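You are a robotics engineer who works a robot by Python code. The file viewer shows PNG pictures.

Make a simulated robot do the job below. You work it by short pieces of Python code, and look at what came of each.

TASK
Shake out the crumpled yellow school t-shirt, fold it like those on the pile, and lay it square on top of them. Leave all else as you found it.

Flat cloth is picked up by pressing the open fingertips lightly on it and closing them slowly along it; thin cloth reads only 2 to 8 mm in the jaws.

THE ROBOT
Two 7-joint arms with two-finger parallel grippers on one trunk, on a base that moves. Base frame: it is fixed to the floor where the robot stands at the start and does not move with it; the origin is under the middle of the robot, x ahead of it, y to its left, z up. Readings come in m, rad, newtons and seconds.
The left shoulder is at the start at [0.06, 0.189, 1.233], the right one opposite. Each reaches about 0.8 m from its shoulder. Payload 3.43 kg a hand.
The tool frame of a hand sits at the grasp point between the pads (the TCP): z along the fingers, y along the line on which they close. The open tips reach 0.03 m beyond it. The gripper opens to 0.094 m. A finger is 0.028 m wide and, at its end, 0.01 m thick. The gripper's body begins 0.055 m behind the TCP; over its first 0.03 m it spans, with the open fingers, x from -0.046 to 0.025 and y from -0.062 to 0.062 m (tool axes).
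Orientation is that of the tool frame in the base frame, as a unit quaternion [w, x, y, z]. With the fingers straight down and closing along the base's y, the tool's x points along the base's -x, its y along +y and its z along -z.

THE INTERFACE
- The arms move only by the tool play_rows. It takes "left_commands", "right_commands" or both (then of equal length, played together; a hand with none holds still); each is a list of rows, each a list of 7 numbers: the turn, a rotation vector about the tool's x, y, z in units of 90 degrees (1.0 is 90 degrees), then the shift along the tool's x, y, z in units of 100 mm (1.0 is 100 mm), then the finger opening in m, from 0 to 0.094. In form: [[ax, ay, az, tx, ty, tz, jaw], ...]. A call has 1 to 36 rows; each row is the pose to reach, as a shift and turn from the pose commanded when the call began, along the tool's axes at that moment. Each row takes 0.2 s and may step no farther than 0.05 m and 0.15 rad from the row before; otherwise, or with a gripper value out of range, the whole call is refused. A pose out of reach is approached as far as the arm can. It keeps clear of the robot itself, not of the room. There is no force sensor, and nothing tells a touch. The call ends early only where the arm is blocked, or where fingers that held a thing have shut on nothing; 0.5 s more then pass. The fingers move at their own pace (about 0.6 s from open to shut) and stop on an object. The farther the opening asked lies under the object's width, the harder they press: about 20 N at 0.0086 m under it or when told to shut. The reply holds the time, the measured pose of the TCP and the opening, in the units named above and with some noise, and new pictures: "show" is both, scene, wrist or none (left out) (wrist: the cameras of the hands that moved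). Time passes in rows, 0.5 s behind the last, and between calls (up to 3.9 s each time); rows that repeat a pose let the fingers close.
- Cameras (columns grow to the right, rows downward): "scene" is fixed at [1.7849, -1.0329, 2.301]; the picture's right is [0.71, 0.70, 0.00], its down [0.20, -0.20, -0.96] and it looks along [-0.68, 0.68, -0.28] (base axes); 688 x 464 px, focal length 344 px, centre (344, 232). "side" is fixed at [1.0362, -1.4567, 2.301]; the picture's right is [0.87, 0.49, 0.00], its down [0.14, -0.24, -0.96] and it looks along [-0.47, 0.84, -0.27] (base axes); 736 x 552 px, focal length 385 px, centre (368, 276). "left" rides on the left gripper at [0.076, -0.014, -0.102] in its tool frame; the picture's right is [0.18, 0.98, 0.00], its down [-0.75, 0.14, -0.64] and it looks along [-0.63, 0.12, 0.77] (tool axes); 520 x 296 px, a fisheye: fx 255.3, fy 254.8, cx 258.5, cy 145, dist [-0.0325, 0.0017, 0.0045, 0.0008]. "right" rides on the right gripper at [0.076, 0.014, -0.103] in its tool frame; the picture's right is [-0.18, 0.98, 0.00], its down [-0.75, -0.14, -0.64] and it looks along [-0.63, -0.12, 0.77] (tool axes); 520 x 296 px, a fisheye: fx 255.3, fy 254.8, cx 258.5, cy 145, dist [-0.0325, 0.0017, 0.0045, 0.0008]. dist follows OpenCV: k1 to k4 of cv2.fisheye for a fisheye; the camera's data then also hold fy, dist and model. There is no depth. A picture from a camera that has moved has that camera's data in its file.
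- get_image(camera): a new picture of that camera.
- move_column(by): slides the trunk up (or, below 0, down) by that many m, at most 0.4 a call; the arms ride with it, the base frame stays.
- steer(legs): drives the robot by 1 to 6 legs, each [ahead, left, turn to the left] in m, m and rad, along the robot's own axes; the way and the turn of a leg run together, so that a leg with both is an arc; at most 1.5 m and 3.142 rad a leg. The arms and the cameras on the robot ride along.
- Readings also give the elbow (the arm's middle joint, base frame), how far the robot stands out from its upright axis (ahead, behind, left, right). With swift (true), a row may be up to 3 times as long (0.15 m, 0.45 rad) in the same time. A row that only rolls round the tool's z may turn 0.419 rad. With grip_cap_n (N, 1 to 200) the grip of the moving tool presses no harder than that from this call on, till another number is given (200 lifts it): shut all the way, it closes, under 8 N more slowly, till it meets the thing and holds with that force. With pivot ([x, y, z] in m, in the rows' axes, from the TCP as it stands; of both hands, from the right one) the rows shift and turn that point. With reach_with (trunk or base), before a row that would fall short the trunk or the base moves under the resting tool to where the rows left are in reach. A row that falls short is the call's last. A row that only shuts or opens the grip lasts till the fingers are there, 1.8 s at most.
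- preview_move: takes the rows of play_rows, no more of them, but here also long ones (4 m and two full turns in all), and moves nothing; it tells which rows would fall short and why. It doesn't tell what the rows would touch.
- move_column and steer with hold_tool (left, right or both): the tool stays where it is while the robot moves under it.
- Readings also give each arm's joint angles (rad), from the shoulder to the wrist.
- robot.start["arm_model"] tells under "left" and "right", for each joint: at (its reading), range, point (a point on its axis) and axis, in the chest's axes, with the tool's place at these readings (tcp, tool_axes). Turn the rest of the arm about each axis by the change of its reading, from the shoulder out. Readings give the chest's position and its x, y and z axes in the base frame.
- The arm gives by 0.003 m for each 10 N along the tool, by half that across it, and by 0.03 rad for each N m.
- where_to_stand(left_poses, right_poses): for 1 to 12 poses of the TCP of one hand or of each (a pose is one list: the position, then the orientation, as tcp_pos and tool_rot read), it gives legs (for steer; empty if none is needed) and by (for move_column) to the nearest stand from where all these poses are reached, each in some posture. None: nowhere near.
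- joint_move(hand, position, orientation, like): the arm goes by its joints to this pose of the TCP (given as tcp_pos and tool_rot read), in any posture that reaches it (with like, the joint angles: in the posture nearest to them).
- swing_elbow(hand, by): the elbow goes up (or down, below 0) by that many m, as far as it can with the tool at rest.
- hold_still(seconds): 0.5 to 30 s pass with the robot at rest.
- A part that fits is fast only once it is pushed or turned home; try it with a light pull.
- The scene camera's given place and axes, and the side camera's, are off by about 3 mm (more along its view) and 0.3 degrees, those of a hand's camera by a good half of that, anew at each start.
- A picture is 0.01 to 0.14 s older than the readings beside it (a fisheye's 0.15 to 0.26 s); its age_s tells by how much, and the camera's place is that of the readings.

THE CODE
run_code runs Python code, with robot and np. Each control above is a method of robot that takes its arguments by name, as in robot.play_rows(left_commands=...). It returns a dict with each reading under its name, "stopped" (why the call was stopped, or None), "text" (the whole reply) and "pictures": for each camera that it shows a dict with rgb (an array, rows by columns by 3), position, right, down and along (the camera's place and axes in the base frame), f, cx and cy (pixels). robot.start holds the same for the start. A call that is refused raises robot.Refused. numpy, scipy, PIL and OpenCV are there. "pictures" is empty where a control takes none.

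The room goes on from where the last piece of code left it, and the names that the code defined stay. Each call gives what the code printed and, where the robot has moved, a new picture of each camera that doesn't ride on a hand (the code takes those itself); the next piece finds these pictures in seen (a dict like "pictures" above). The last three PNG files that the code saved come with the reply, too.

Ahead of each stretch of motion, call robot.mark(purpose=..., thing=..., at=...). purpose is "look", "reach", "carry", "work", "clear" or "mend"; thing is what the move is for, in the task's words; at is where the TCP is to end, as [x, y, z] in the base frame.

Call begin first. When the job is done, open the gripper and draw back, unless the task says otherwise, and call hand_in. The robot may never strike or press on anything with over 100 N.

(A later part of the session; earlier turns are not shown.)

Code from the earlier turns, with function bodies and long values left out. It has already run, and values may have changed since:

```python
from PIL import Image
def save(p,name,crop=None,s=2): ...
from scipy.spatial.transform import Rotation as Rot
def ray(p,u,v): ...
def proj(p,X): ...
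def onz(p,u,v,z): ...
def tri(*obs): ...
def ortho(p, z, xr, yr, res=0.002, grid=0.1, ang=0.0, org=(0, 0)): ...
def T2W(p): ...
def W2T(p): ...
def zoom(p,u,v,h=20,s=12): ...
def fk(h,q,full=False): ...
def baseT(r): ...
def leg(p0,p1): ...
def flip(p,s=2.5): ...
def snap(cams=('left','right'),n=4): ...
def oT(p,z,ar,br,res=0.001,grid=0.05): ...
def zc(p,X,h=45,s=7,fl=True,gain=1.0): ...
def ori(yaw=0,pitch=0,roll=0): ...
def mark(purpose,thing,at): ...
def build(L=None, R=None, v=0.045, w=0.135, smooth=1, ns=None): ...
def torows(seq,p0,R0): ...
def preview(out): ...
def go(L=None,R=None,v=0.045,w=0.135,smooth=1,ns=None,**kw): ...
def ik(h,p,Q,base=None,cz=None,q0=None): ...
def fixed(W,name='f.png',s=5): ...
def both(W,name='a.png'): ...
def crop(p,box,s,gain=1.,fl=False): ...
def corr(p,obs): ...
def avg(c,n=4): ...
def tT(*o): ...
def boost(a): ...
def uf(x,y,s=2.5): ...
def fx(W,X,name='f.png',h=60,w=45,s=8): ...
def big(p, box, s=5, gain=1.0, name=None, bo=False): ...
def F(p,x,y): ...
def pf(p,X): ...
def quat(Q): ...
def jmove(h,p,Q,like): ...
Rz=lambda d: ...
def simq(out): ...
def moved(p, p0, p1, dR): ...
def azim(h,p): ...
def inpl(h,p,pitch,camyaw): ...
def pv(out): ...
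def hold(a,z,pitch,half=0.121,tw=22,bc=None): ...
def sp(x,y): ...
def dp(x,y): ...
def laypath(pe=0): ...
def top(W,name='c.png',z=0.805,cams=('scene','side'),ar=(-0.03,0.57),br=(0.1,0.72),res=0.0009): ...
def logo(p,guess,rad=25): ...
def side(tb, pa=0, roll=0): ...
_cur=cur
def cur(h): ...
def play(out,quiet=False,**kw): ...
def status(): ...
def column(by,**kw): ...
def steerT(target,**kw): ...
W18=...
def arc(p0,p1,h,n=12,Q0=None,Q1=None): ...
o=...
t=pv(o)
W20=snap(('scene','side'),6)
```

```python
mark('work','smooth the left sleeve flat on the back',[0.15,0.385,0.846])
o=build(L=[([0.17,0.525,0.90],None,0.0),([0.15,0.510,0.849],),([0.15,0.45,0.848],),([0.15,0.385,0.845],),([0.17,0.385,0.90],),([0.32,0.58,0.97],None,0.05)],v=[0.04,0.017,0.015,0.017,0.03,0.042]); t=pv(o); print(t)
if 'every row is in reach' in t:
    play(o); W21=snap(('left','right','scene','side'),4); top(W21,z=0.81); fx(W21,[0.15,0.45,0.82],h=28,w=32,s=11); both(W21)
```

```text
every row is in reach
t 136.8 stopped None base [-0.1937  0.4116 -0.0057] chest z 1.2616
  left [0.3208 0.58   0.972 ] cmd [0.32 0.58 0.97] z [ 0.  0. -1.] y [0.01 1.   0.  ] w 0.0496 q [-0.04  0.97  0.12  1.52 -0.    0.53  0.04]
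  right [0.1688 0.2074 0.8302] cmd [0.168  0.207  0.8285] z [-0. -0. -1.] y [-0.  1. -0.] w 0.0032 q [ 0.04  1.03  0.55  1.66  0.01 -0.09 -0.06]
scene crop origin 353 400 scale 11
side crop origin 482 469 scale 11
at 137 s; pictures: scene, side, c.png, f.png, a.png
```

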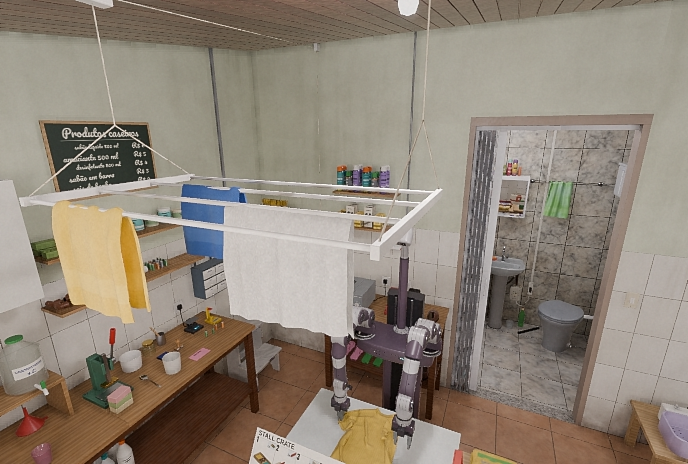

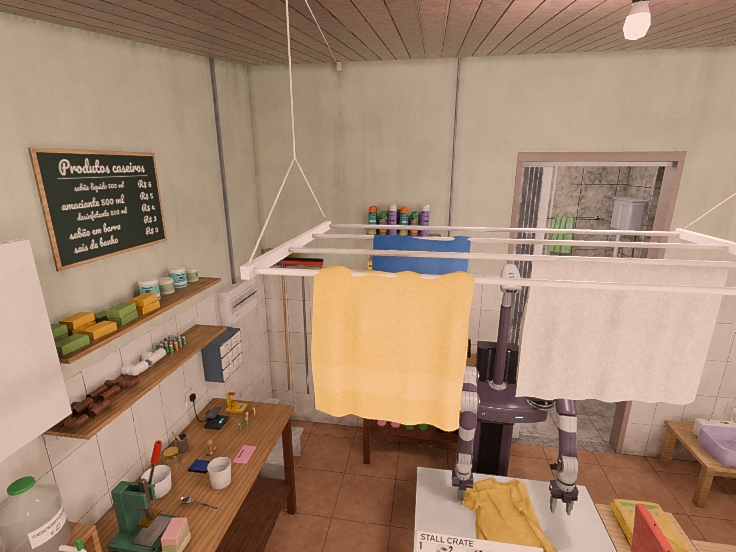

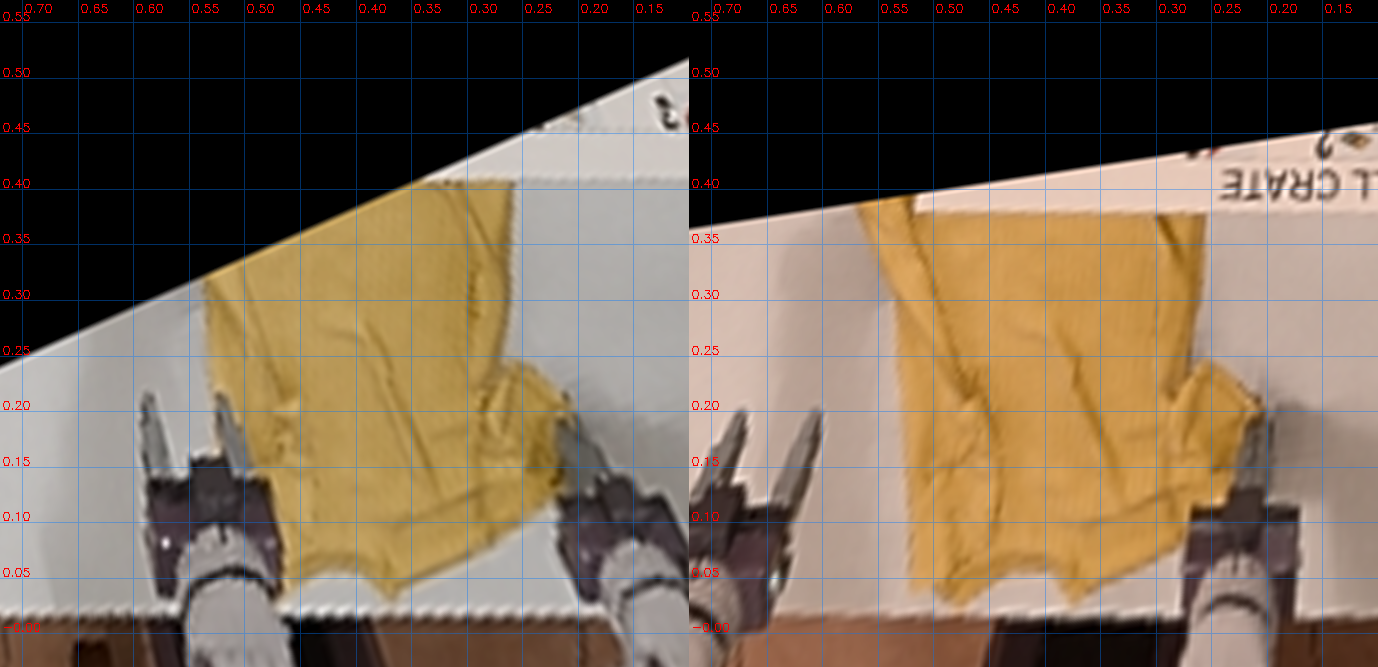

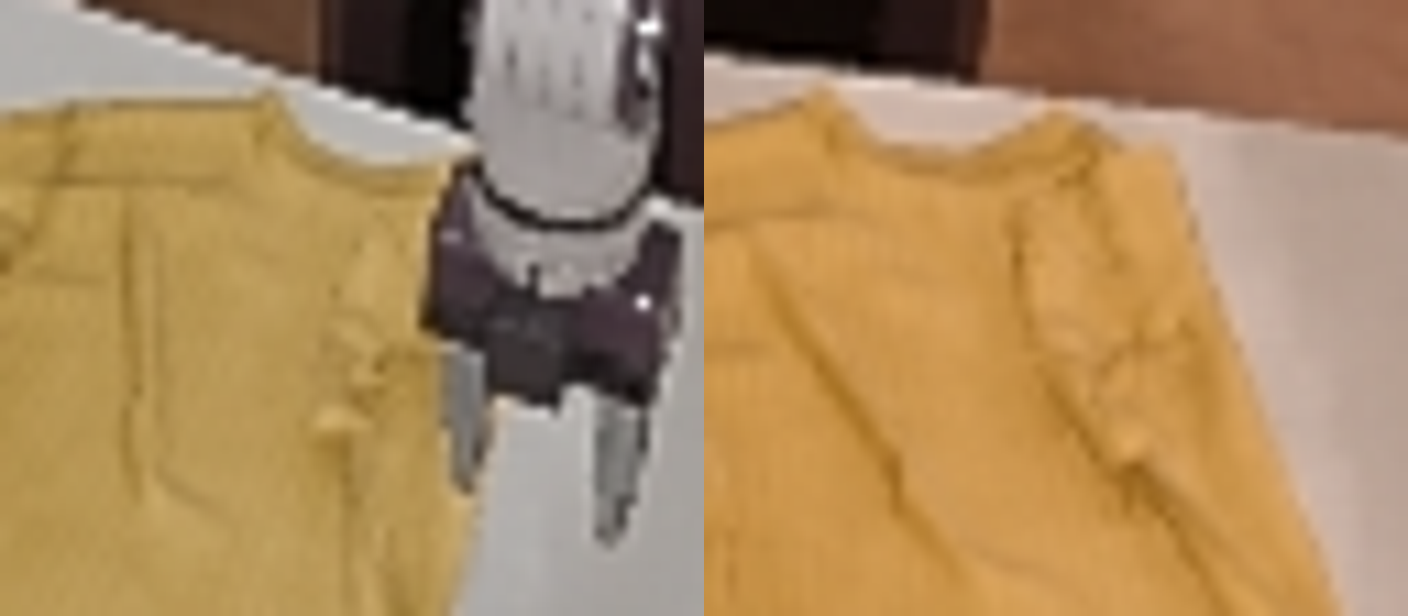

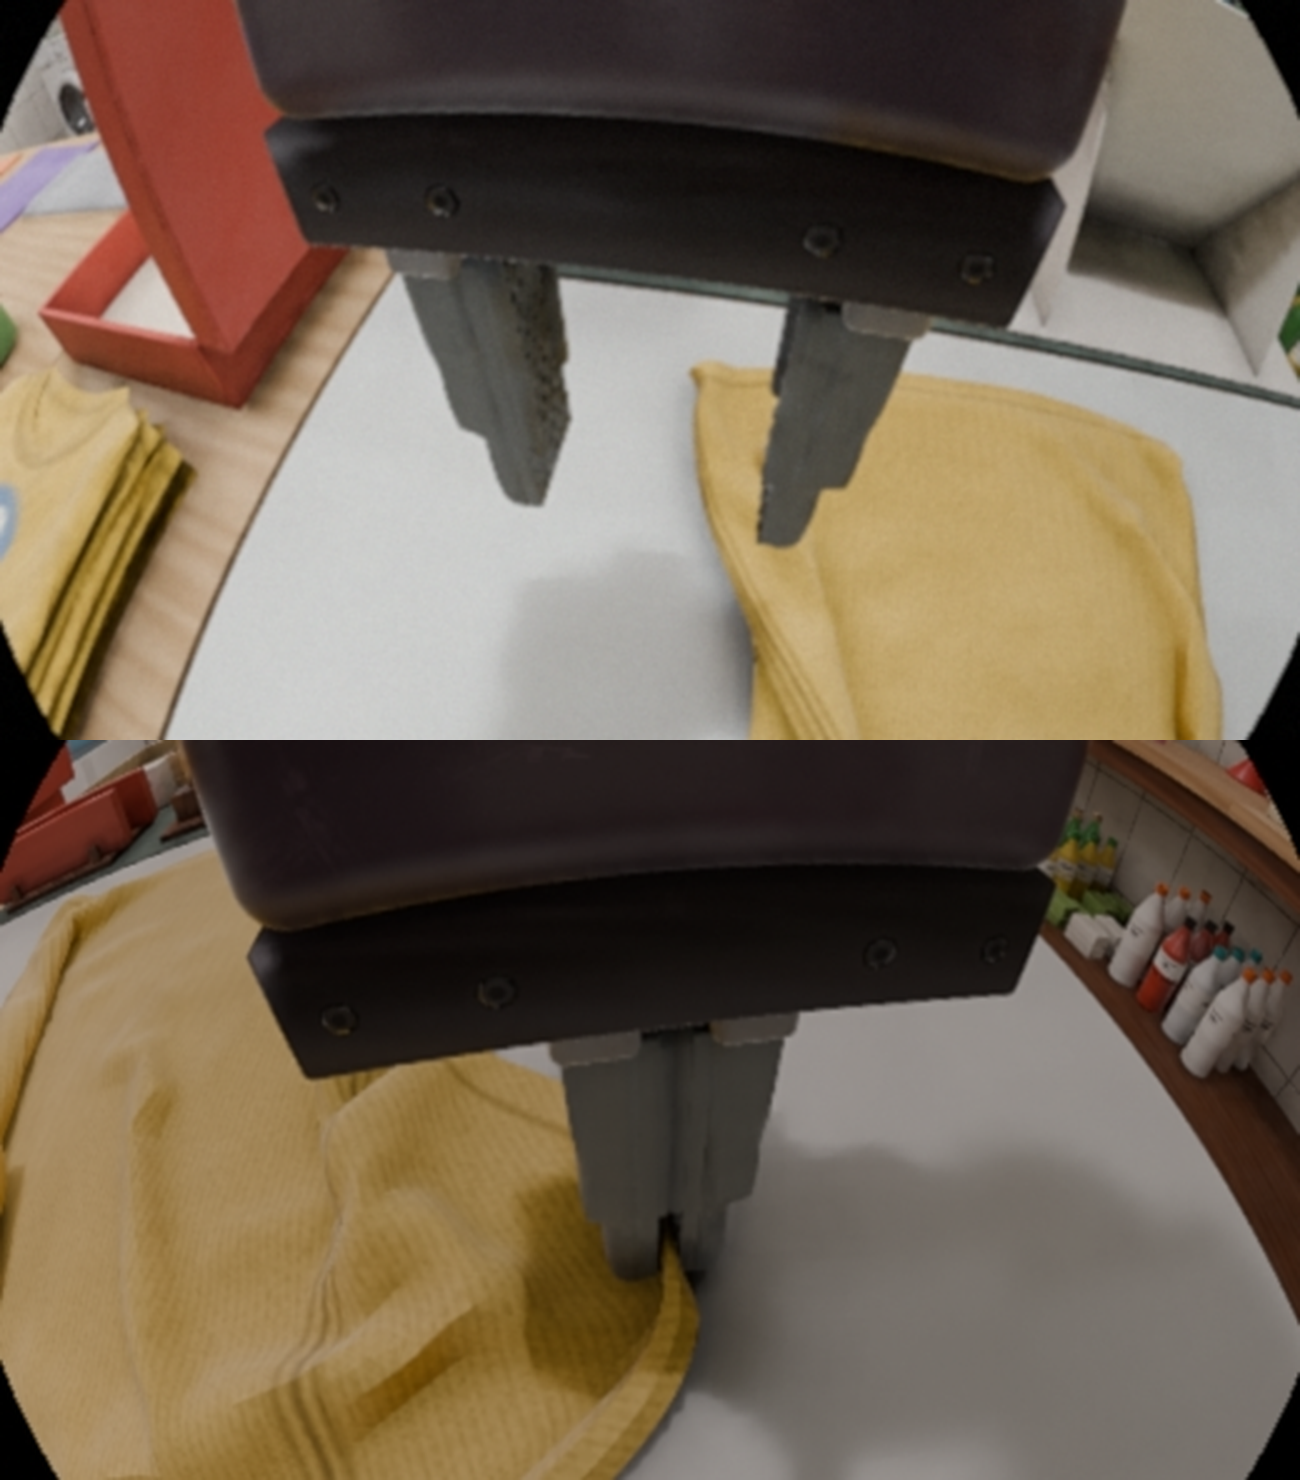

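```python
mark('work','fold the right side of the t-shirt',[0.162,0.43,0.846])
o=build(R=arc([0.168,0.207,0.83],[0.162,0.43,0.846],0.075,14),smooth=0); t=pv(o); print(t)
if 'every row is in reach' in t:
    play(o); W22=snap(('left','right','scene','side'),3); both(W22); top(W22,z=0.81); top(W22,'b.png',z=0.808,cams=('left','right'))
```

```text
every row is in reach
t 140.6 stopped None base [-0.1937  0.4116 -0.0057] chest z 1.2617
  left [0.3208 0.5808 0.9715] cmd [0.32 0.58 0.97] z [ 0.  0. -1.] y [0.01 1.   0.  ] w 0.0496 q [-0.04  0.97  0.12  1.52 -0.    0.52  0.04]
  right [0.1621 0.4302 0.8471] cmd [0.162 0.43  0.846] z [-0.   -0.01 -1.  ] y [-0.    1.   -0.01] w 0.0032 q [-0.61  1.25  0.05  1.78 -0.05  0.06  0.66]
at 141 s; pictures: scene, side, a.png, c.png, b.png
```

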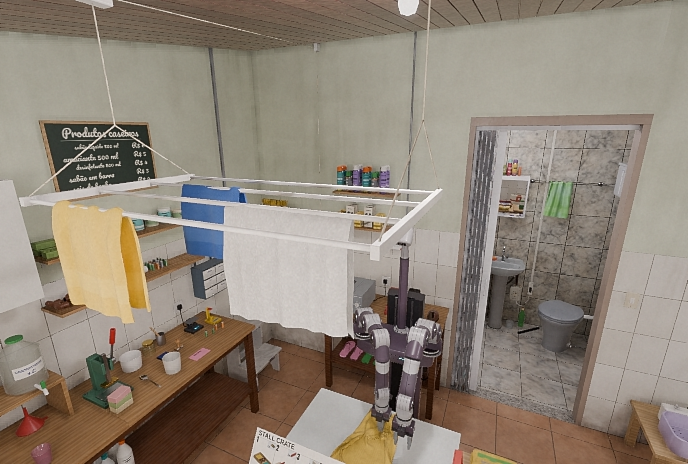

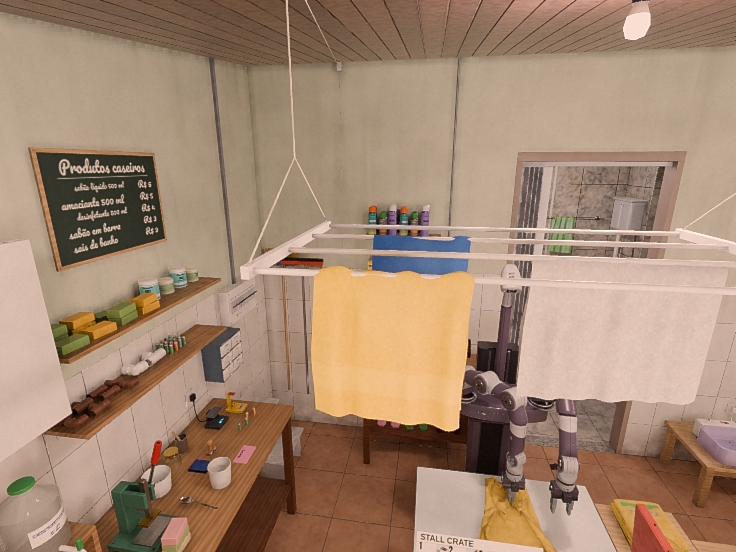

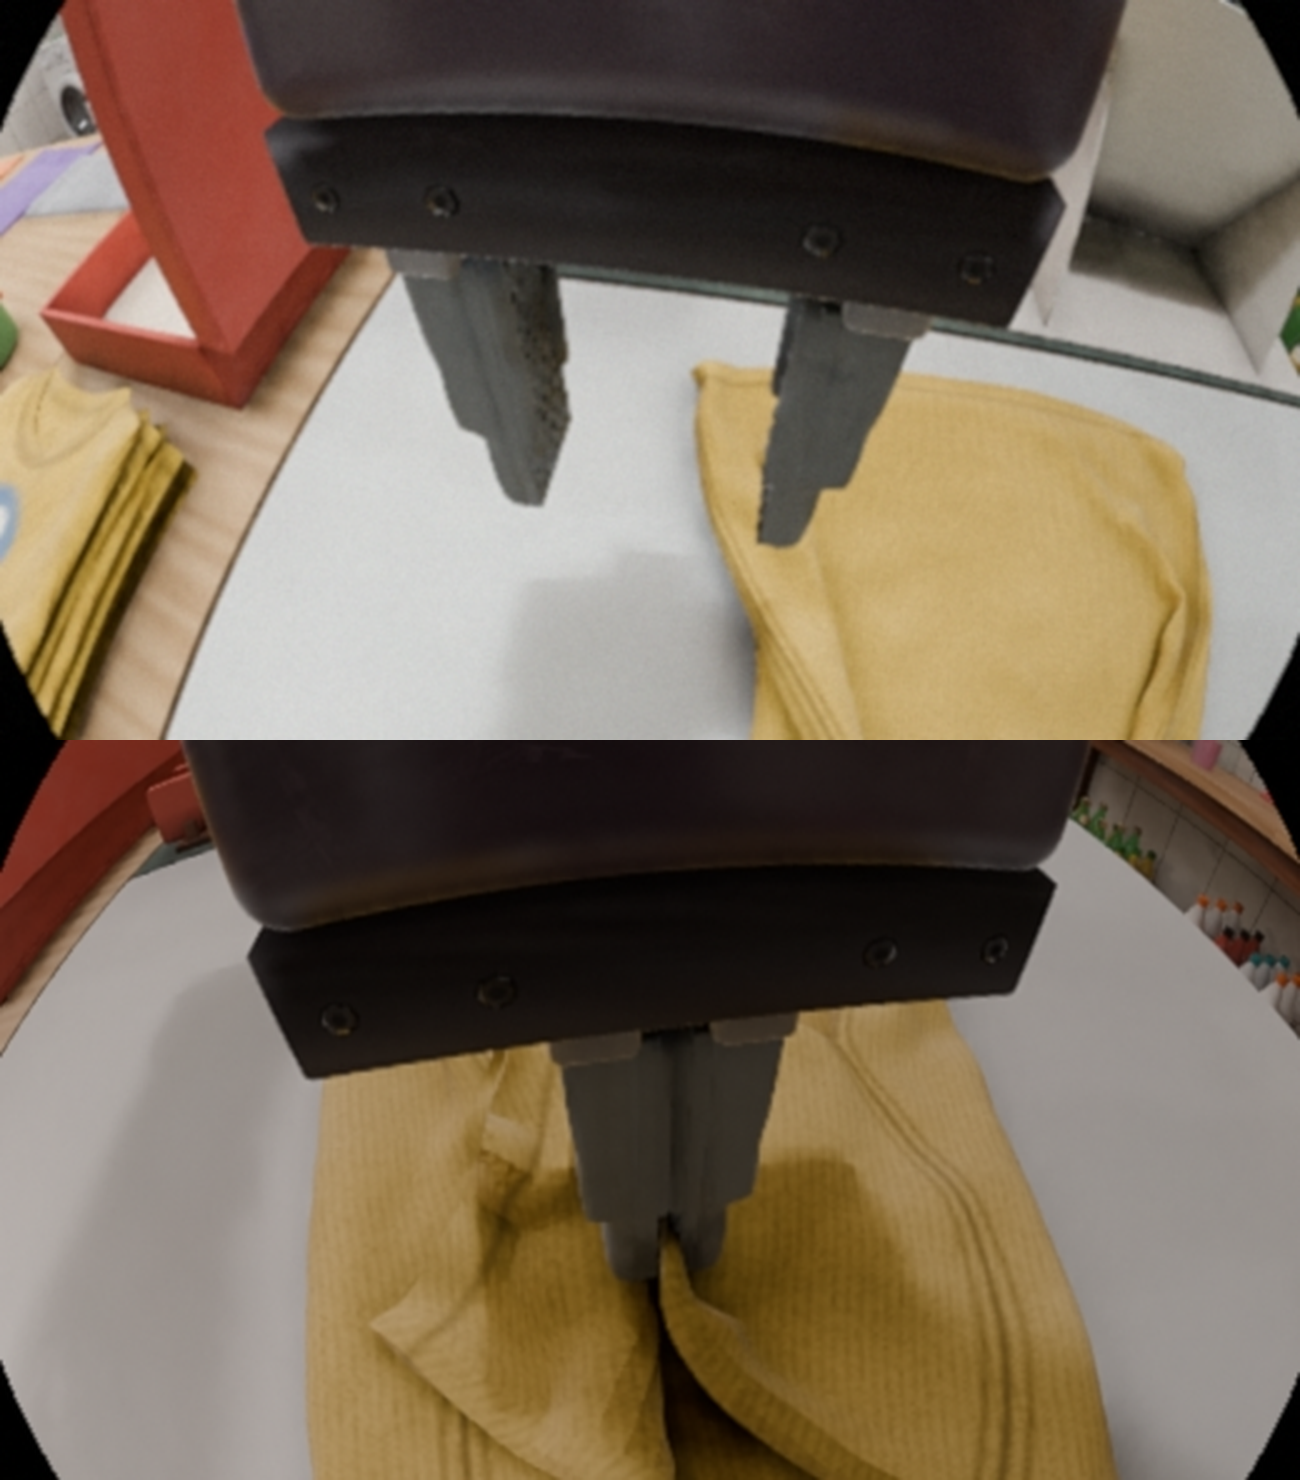

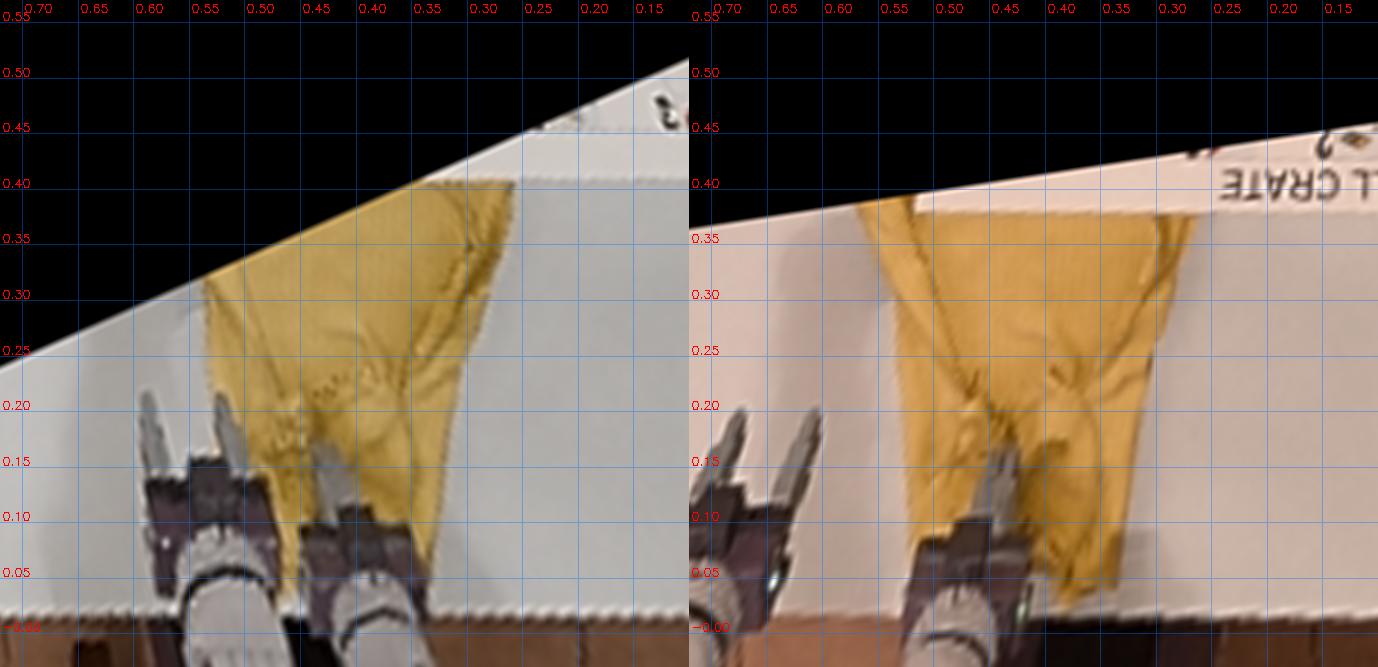

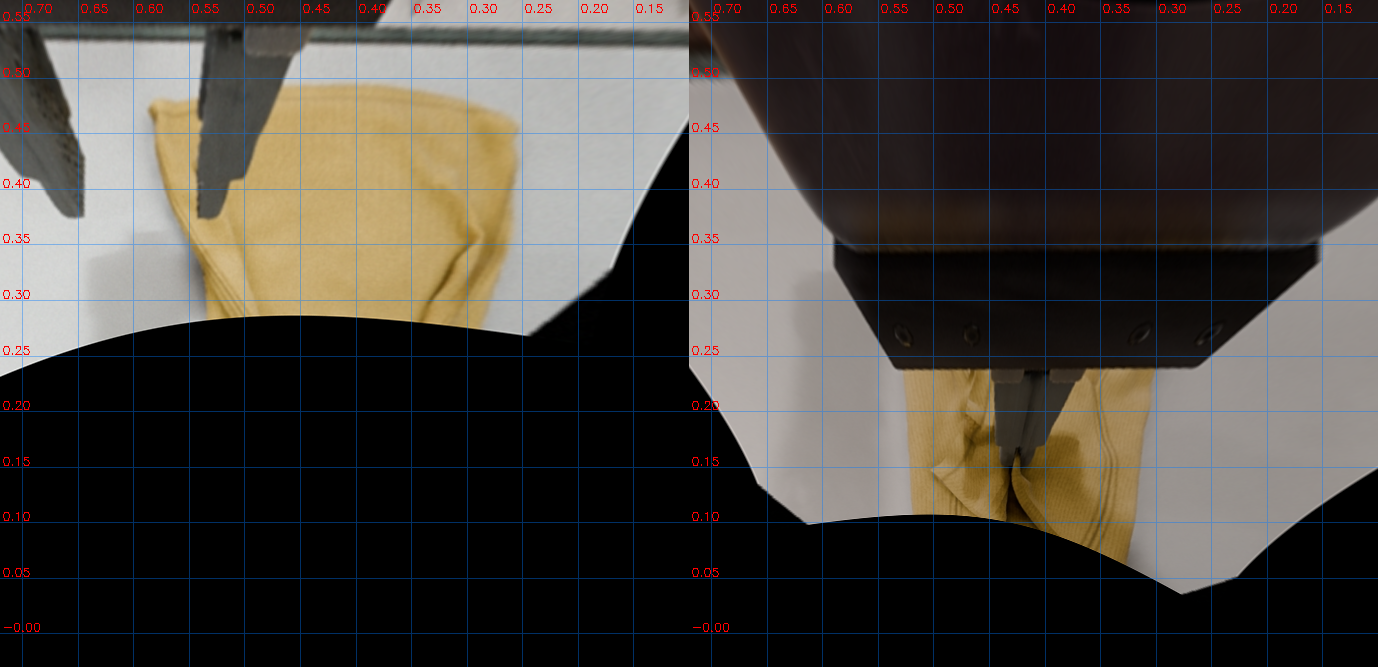

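```python
o=build(R=[([0.15,0.443,0.852],),([0.14,0.452,0.851],)],v=0.008); play(o,quiet=True)
mark('clear','right sleeve of the t-shirt',[0.32,0.26,0.97])
o=build(R=[([0.14,0.459,0.856],None,0.02),([0.14,0.466,0.88],None,0.03),([0.17,0.44,0.935],None,0.04),([0.32,0.26,0.97],None,0.05)],v=[0.004,0.012,0.03,0.04]); t=pv(o); print(t)
if 'every row is in reach' in t:
    play(o); W23=snap(('left','right','scene','side'),3); both(W23); top(W23,z=0.81); top(W23,'b.png',z=0.806,cams=('left','right'),ar=(0.25,0.56),br=(0.2,0.65),res=0.00065)
```

```text
every row is in reach
t 146.2 stopped None base [-0.1937  0.4116 -0.0057] chest z 1.2616
  left [0.321  0.58   0.9716] cmd [0.32 0.58 0.97] z [ 0.  0. -1.] y [0.01 1.   0.  ] w 0.0496 q [-0.04  0.97  0.12  1.52 -0.    0.52  0.04]
  right [0.3206 0.2608 0.9715] cmd [0.32 0.26 0.97] z [-0.  0. -1.] y [-0.  1.  0.] w 0.0504 q [-0.09  1.07 -0.07  1.62  0.    0.52  0.08]
at 146 s; pictures: scene, side, a.png, c.png, b.png
```

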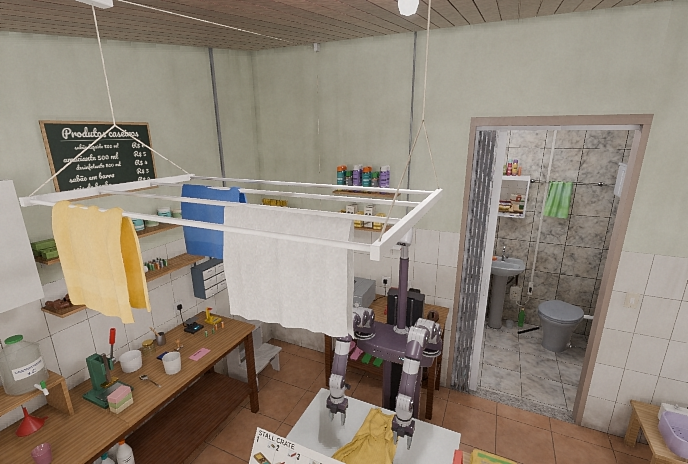

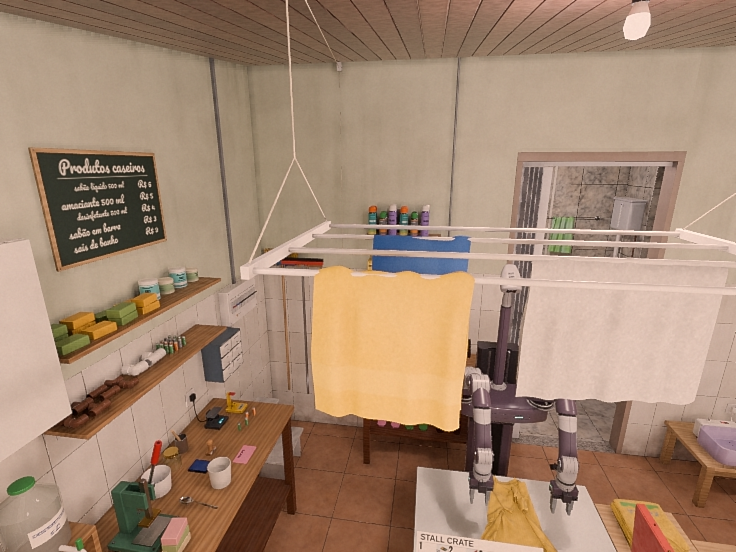

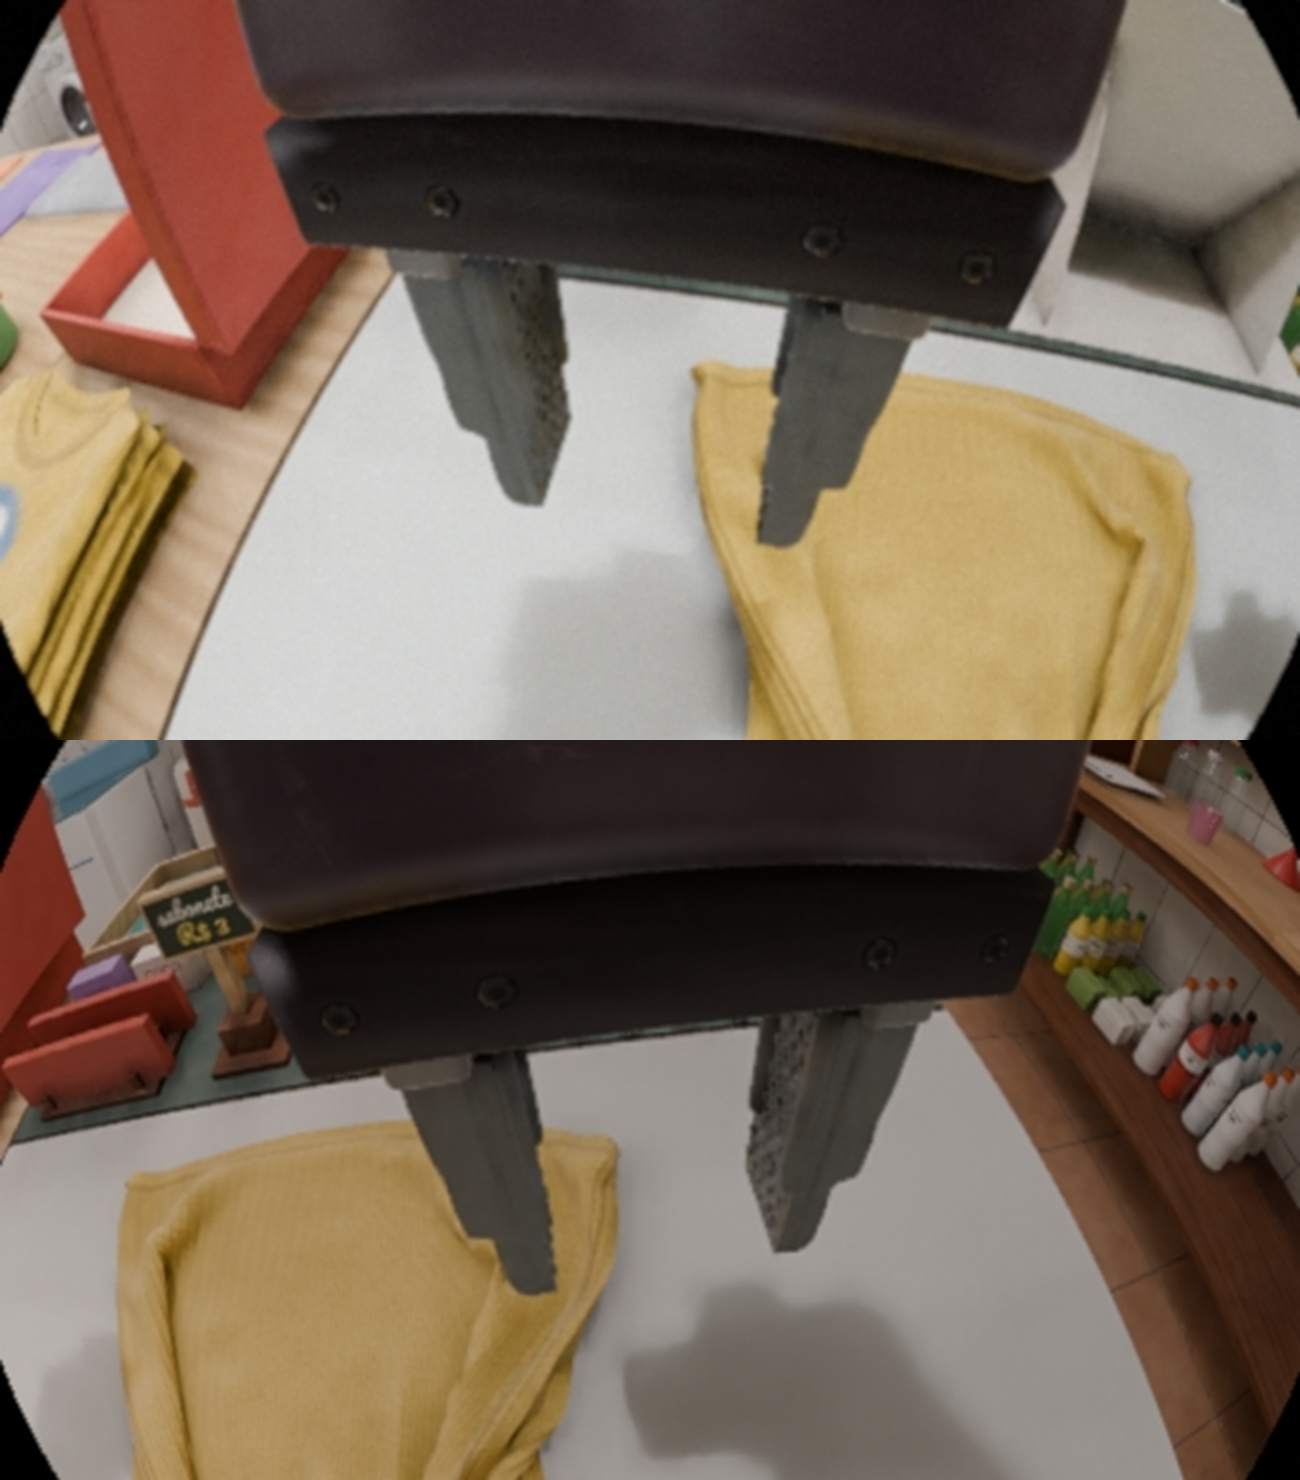

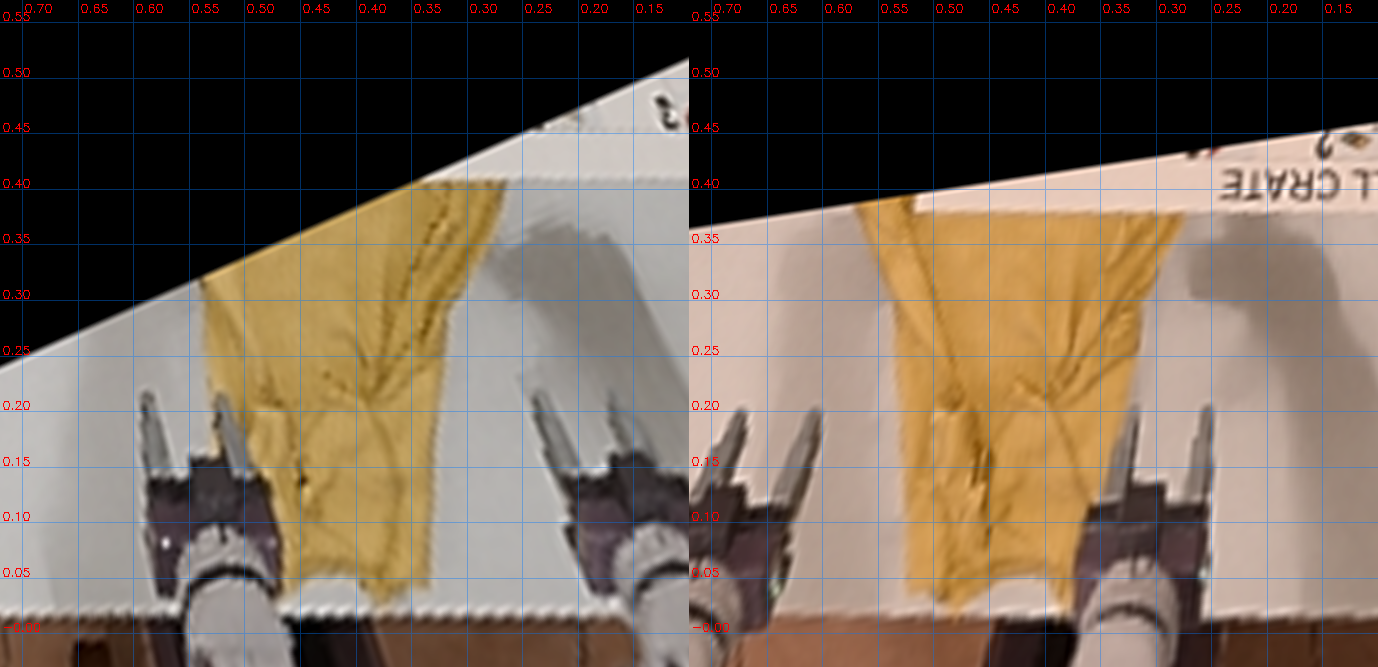

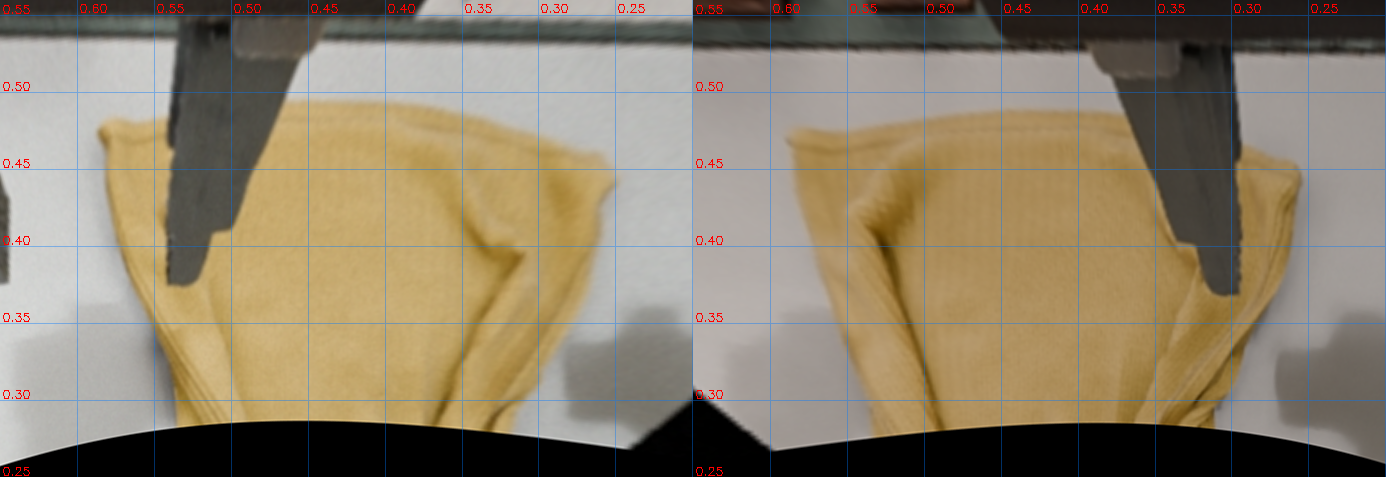

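```python
for ba in (-0.14,-0.12,-0.10):
  for cz in (1.20,1.16):
    nb=np.array([ba,0.42,0]); 
    res=[ik('left',[0.467,0.48,0.87],ori(),base=nb,cz=cz,q0=[0,1.4,0,0.8,0,0.7,0]),ik('right',[0.467,0.375,0.87],ori(),base=nb,cz=cz,q0=[0,1.4,0,0.8,0,0.7,0]),ik('right',[0.485,0.36,0.83],ori(0,0,90),base=nb,cz=cz,q0=[0,1.4,0,0.8,0,0.7,-1.5])]
    print(ba,cz,[(q[[1,2,3,5]].round(2),round(e,4)) for q,e in res])
Image.fromarray(np.hstack([crop(W23['scene'],(350,300,470,440),5),crop(W23['side'],(440,360,560,500),5)])).save('f.png')
```

```text
-0.14 1.2 [(array([ 1.52, -0.14,  0.83,  0.94]), 0.0), (array([ 1.56, -0.21,  0.85,  0.94]), 0.0017), (array([ 1.71, -0.21,  0.67,  0.94]), 0.0105)]
-0.14 1.16 [(array([ 1.43, -0.21,  0.98,  0.94]), 0.0013), (array([ 1.44, -0.21,  0.96,  0.94]), 0.0032), (array([ 1.58, -0.21,  0.8 ,  0.94]), 0.0089)]
-0.12 1.2 [(array([1.36, 0.  , 0.95, 0.83]), 0.0), (array([1.37, 0.01, 0.91, 0.85]), 0.0), (array([ 1.62, -0.1 ,  0.68,  0.94]), 0.0)]
-0.12 1.16 [(array([1.25, 0.02, 1.01, 0.86]), 0.0), (array([ 1.28, -0.01,  1.  ,  0.88]), 0.0), (array([ 1.49, -0.11,  0.84,  0.93]), 0.0)]
-0.1 1.2 [(array([1.25, 0.1 , 1.05, 0.74]), 0.0), (array([1.29, 0.05, 1.06, 0.75]), 0.0), (array([1.46, 0.03, 0.84, 0.81]), 0.0)]
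-0.1 1.16 [(array([1.17, 0.05, 1.15, 0.77]), 0.0), (array([1.18, 0.06, 1.11, 0.79]), 0.0), (array([1.35, 0.01, 0.97, 0.82]), 0.0)]
at 146 s; pictures: f.png
```

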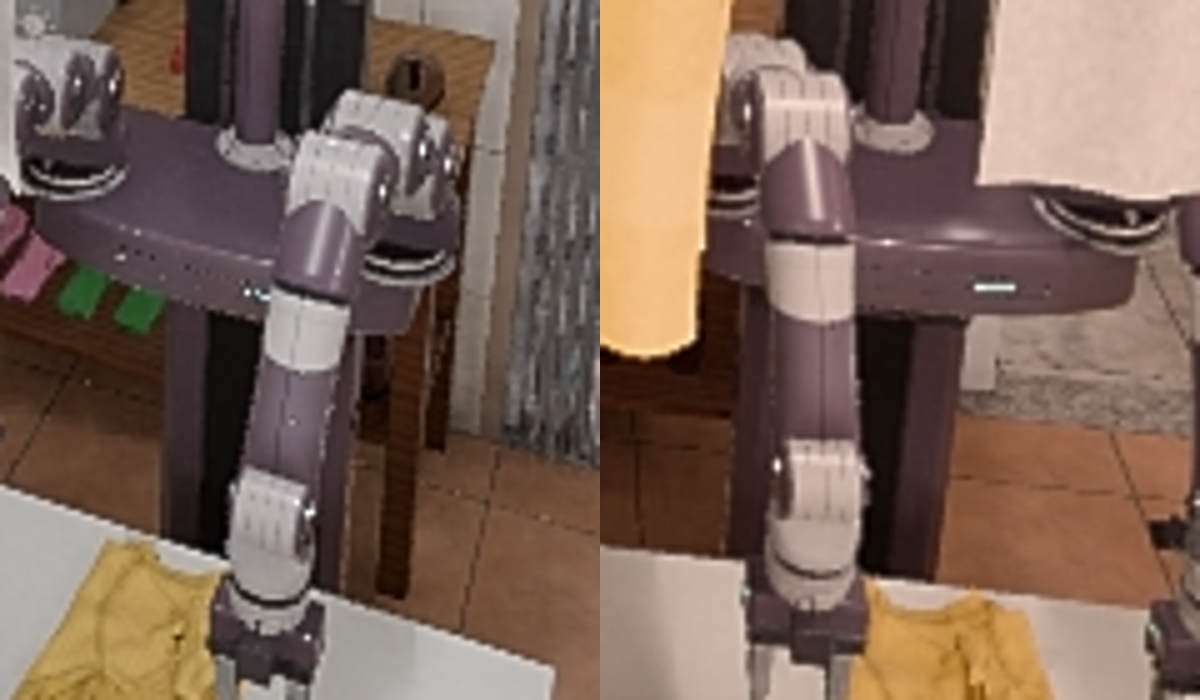

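```python
nb=np.array([-0.093,0.425,0])
res=[ik('left',[0.467,0.48,0.87],ori(),base=nb,q0=[0,1.4,0,0.8,0,0.7,0]),ik('right',[0.467,0.375,0.87],ori(),base=nb,q0=[0,1.4,0,0.8,0,0.7,0]),ik('right',[0.485,0.36,0.828],ori(0,0,90),base=nb,q0=[0,1.4,0,0.8,0,0.7,-1.5])]
print([(q[[1,2,3,5]].round(2),round(e,4)) for q,e in res])
mark('reach','hem corners of the t-shirt',[0.455,0.573,0.829])
steerT(nb)
W24=snap(('left','right'),3); both(W24); top(W24,'b.png',z=0.806,cams=('left','right'),ar=(0.35,0.56),br=(0.2,0.65),res=0.00065)
```

```text
[(array([1.42, 0.08, 0.96, 0.68]), 0.0), (array([1.42, 0.1 , 0.93, 0.69]), 0.0), (array([ 1.68, -0.03,  0.7 ,  0.79]), 0.0)]
t 148.1 stopped None base [-0.0935  0.4246 -0.0007] chest z 1.2616
  left [0.4189 0.5964 0.9722] cmd None z [ 0.  0. -1.] y [0. 1. 0.] w 0.0496 q [-0.04  0.97  0.12  1.52 -0.    0.52  0.04]
  right [0.4202 0.2771 0.9719] cmd None z [ 0.  0. -1.] y [-0.01  1.    0.  ] w 0.0504 q [-0.09  1.07 -0.07  1.62  0.    0.52  0.08]
at 148 s; pictures: scene, side, a.png, b.png
```

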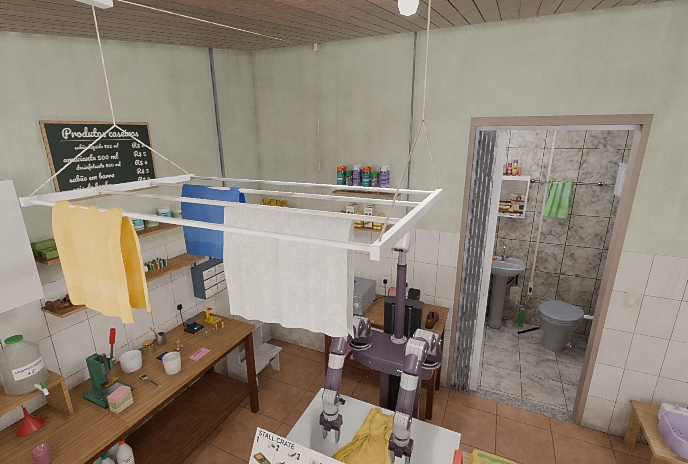

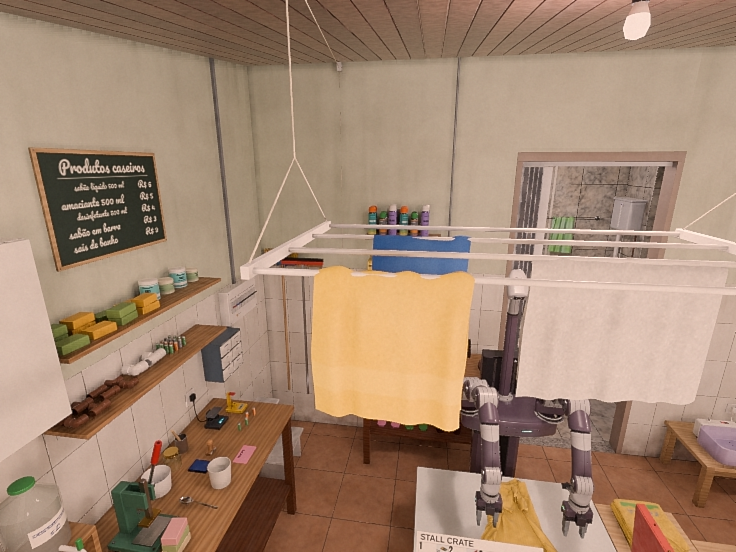

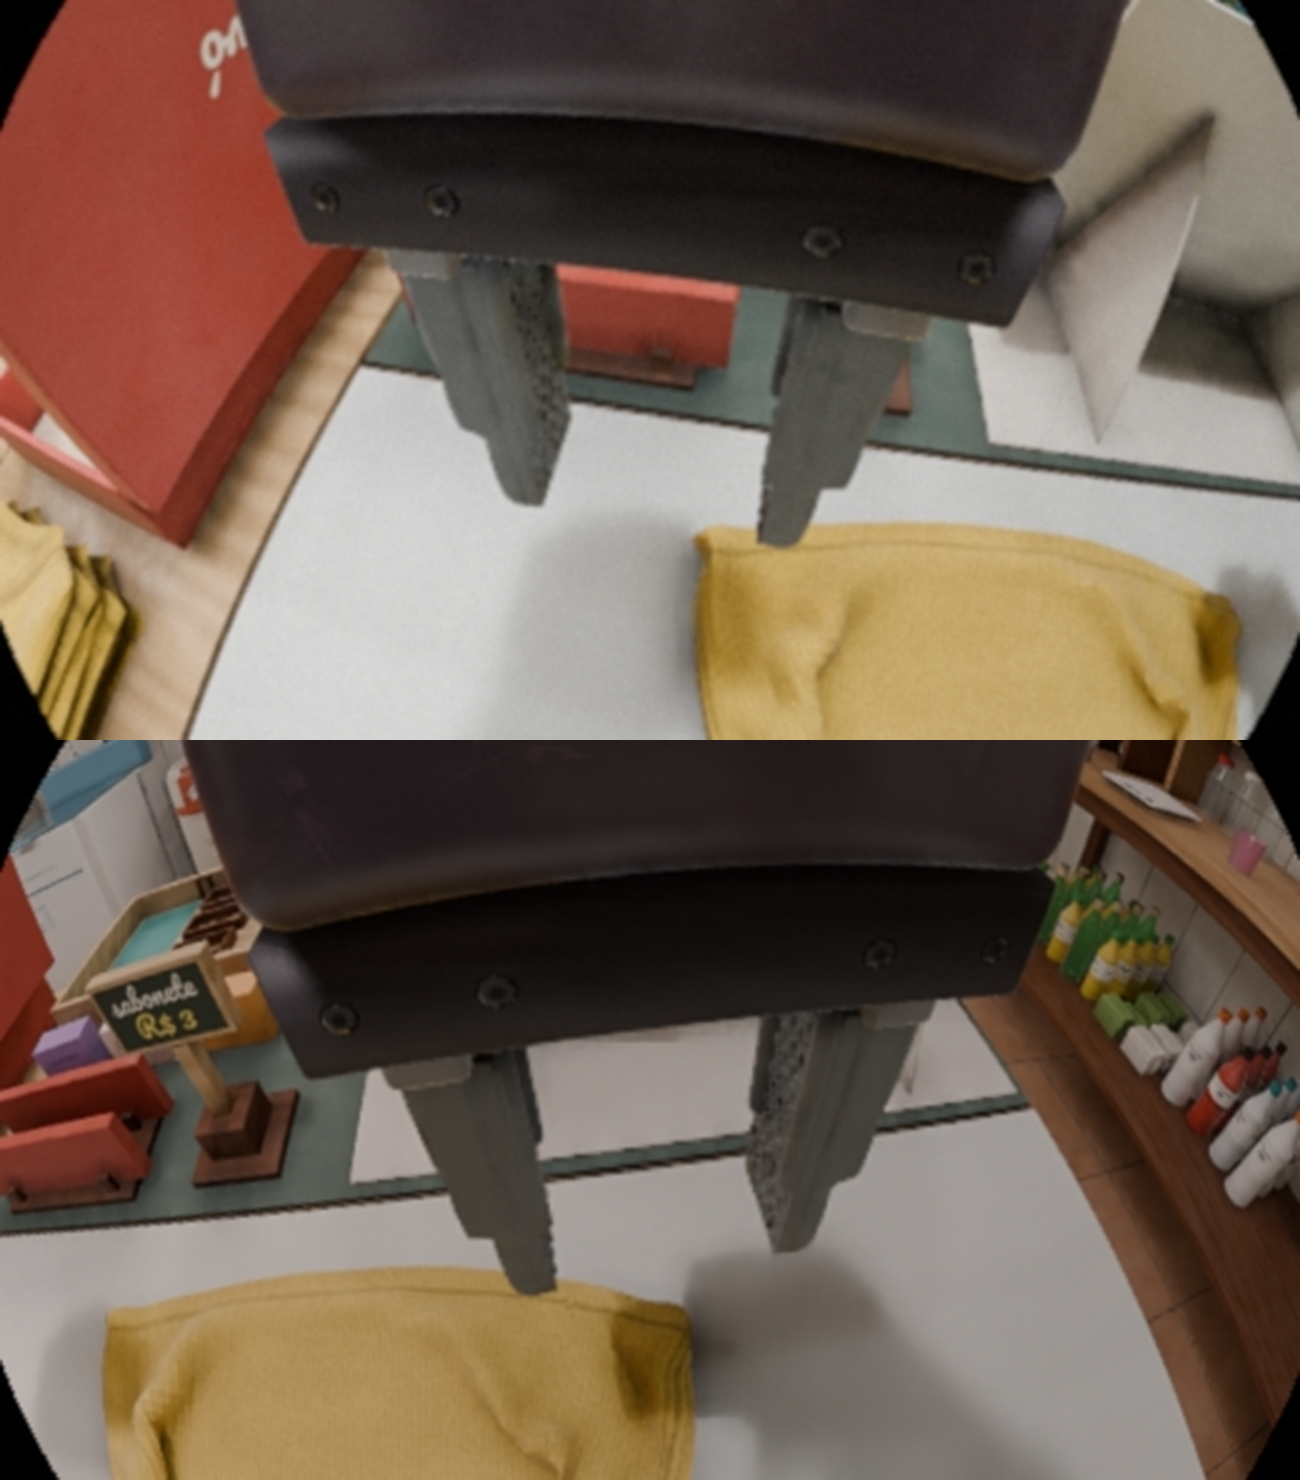

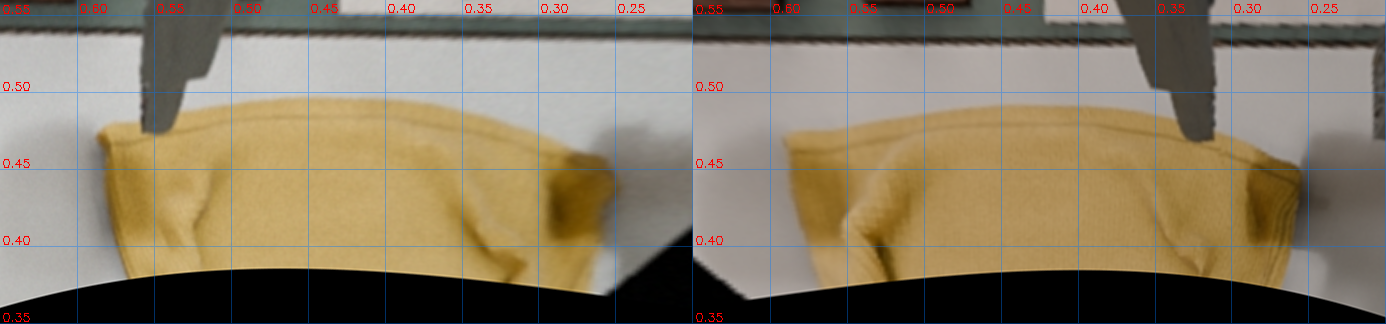

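```python
Lw=[([0.456,0.573,0.865],ori(),0.037),([0.456,0.573,0.828],)]
Rw=[([0.436,0.268,0.865],ori(),0.037),([0.436,0.268,0.828],)]
o=build(Lw,Rw,v=[0.035,0.012]); t=pv(o); print(t)
if 'every row is in reach' in t:
    play(o)
    dz=[_cur(h)[0][2]-0.828 for h in ('left','right')]; print(dz)
    zz=[0.828 if d>0.0015 else 0.8255 for d in dz]
    go([([0.456,0.573,zz[0]],None,0.033),(None,None,0.0),(None,None,0.0)],[([0.436,0.268,zz[1]],None,0.033),(None,None,0.0),(None,None,0.0)],ns=[1,6,1])
    W25=snap(('left','right'),2); both(W25)
```

```text
every row is in reach
t 150.1 stopped None base [-0.0936  0.4247 -0.0007] chest z 1.2617
  left [0.4566 0.5727 0.8294] cmd [0.456 0.573 0.828] z [-0. -0. -1.] y [ 0.  1. -0.] w 0.0368 q [-0.08  1.49  0.07  1.02  0.    0.57  0.08]
  right [0.436  0.2679 0.8294] cmd [0.436 0.268 0.828] z [-0.  0. -1.] y [-0.  1.  0.] w 0.0372 q [-0.06  1.48 -0.04  1.24  0.01  0.46  0.06]
[np.float64(0.0014000000000000679), np.float64(0.0014000000000000679)]
t 157.0 stopped None base [-0.0936  0.4247 -0.0007] chest z 1.2618
  left [0.4575 0.5719 0.8291] cmd [0.456  0.573  0.8255] z [ 0. -0. -1.] y [-0.  1. -0.] w 0.0064 q [-0.08  1.49  0.06  1.01  0.01  0.57  0.08]
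  right [0.4375 0.2686 0.8294] cmd [0.436  0.268  0.8255] z [-0.  0. -1.] y [-0.  1.  0.] w 0.006 q [-0.07  1.49 -0.04  1.22  0.    0.47  0.06]
at 157 s; pictures: scene, side, a.png
```

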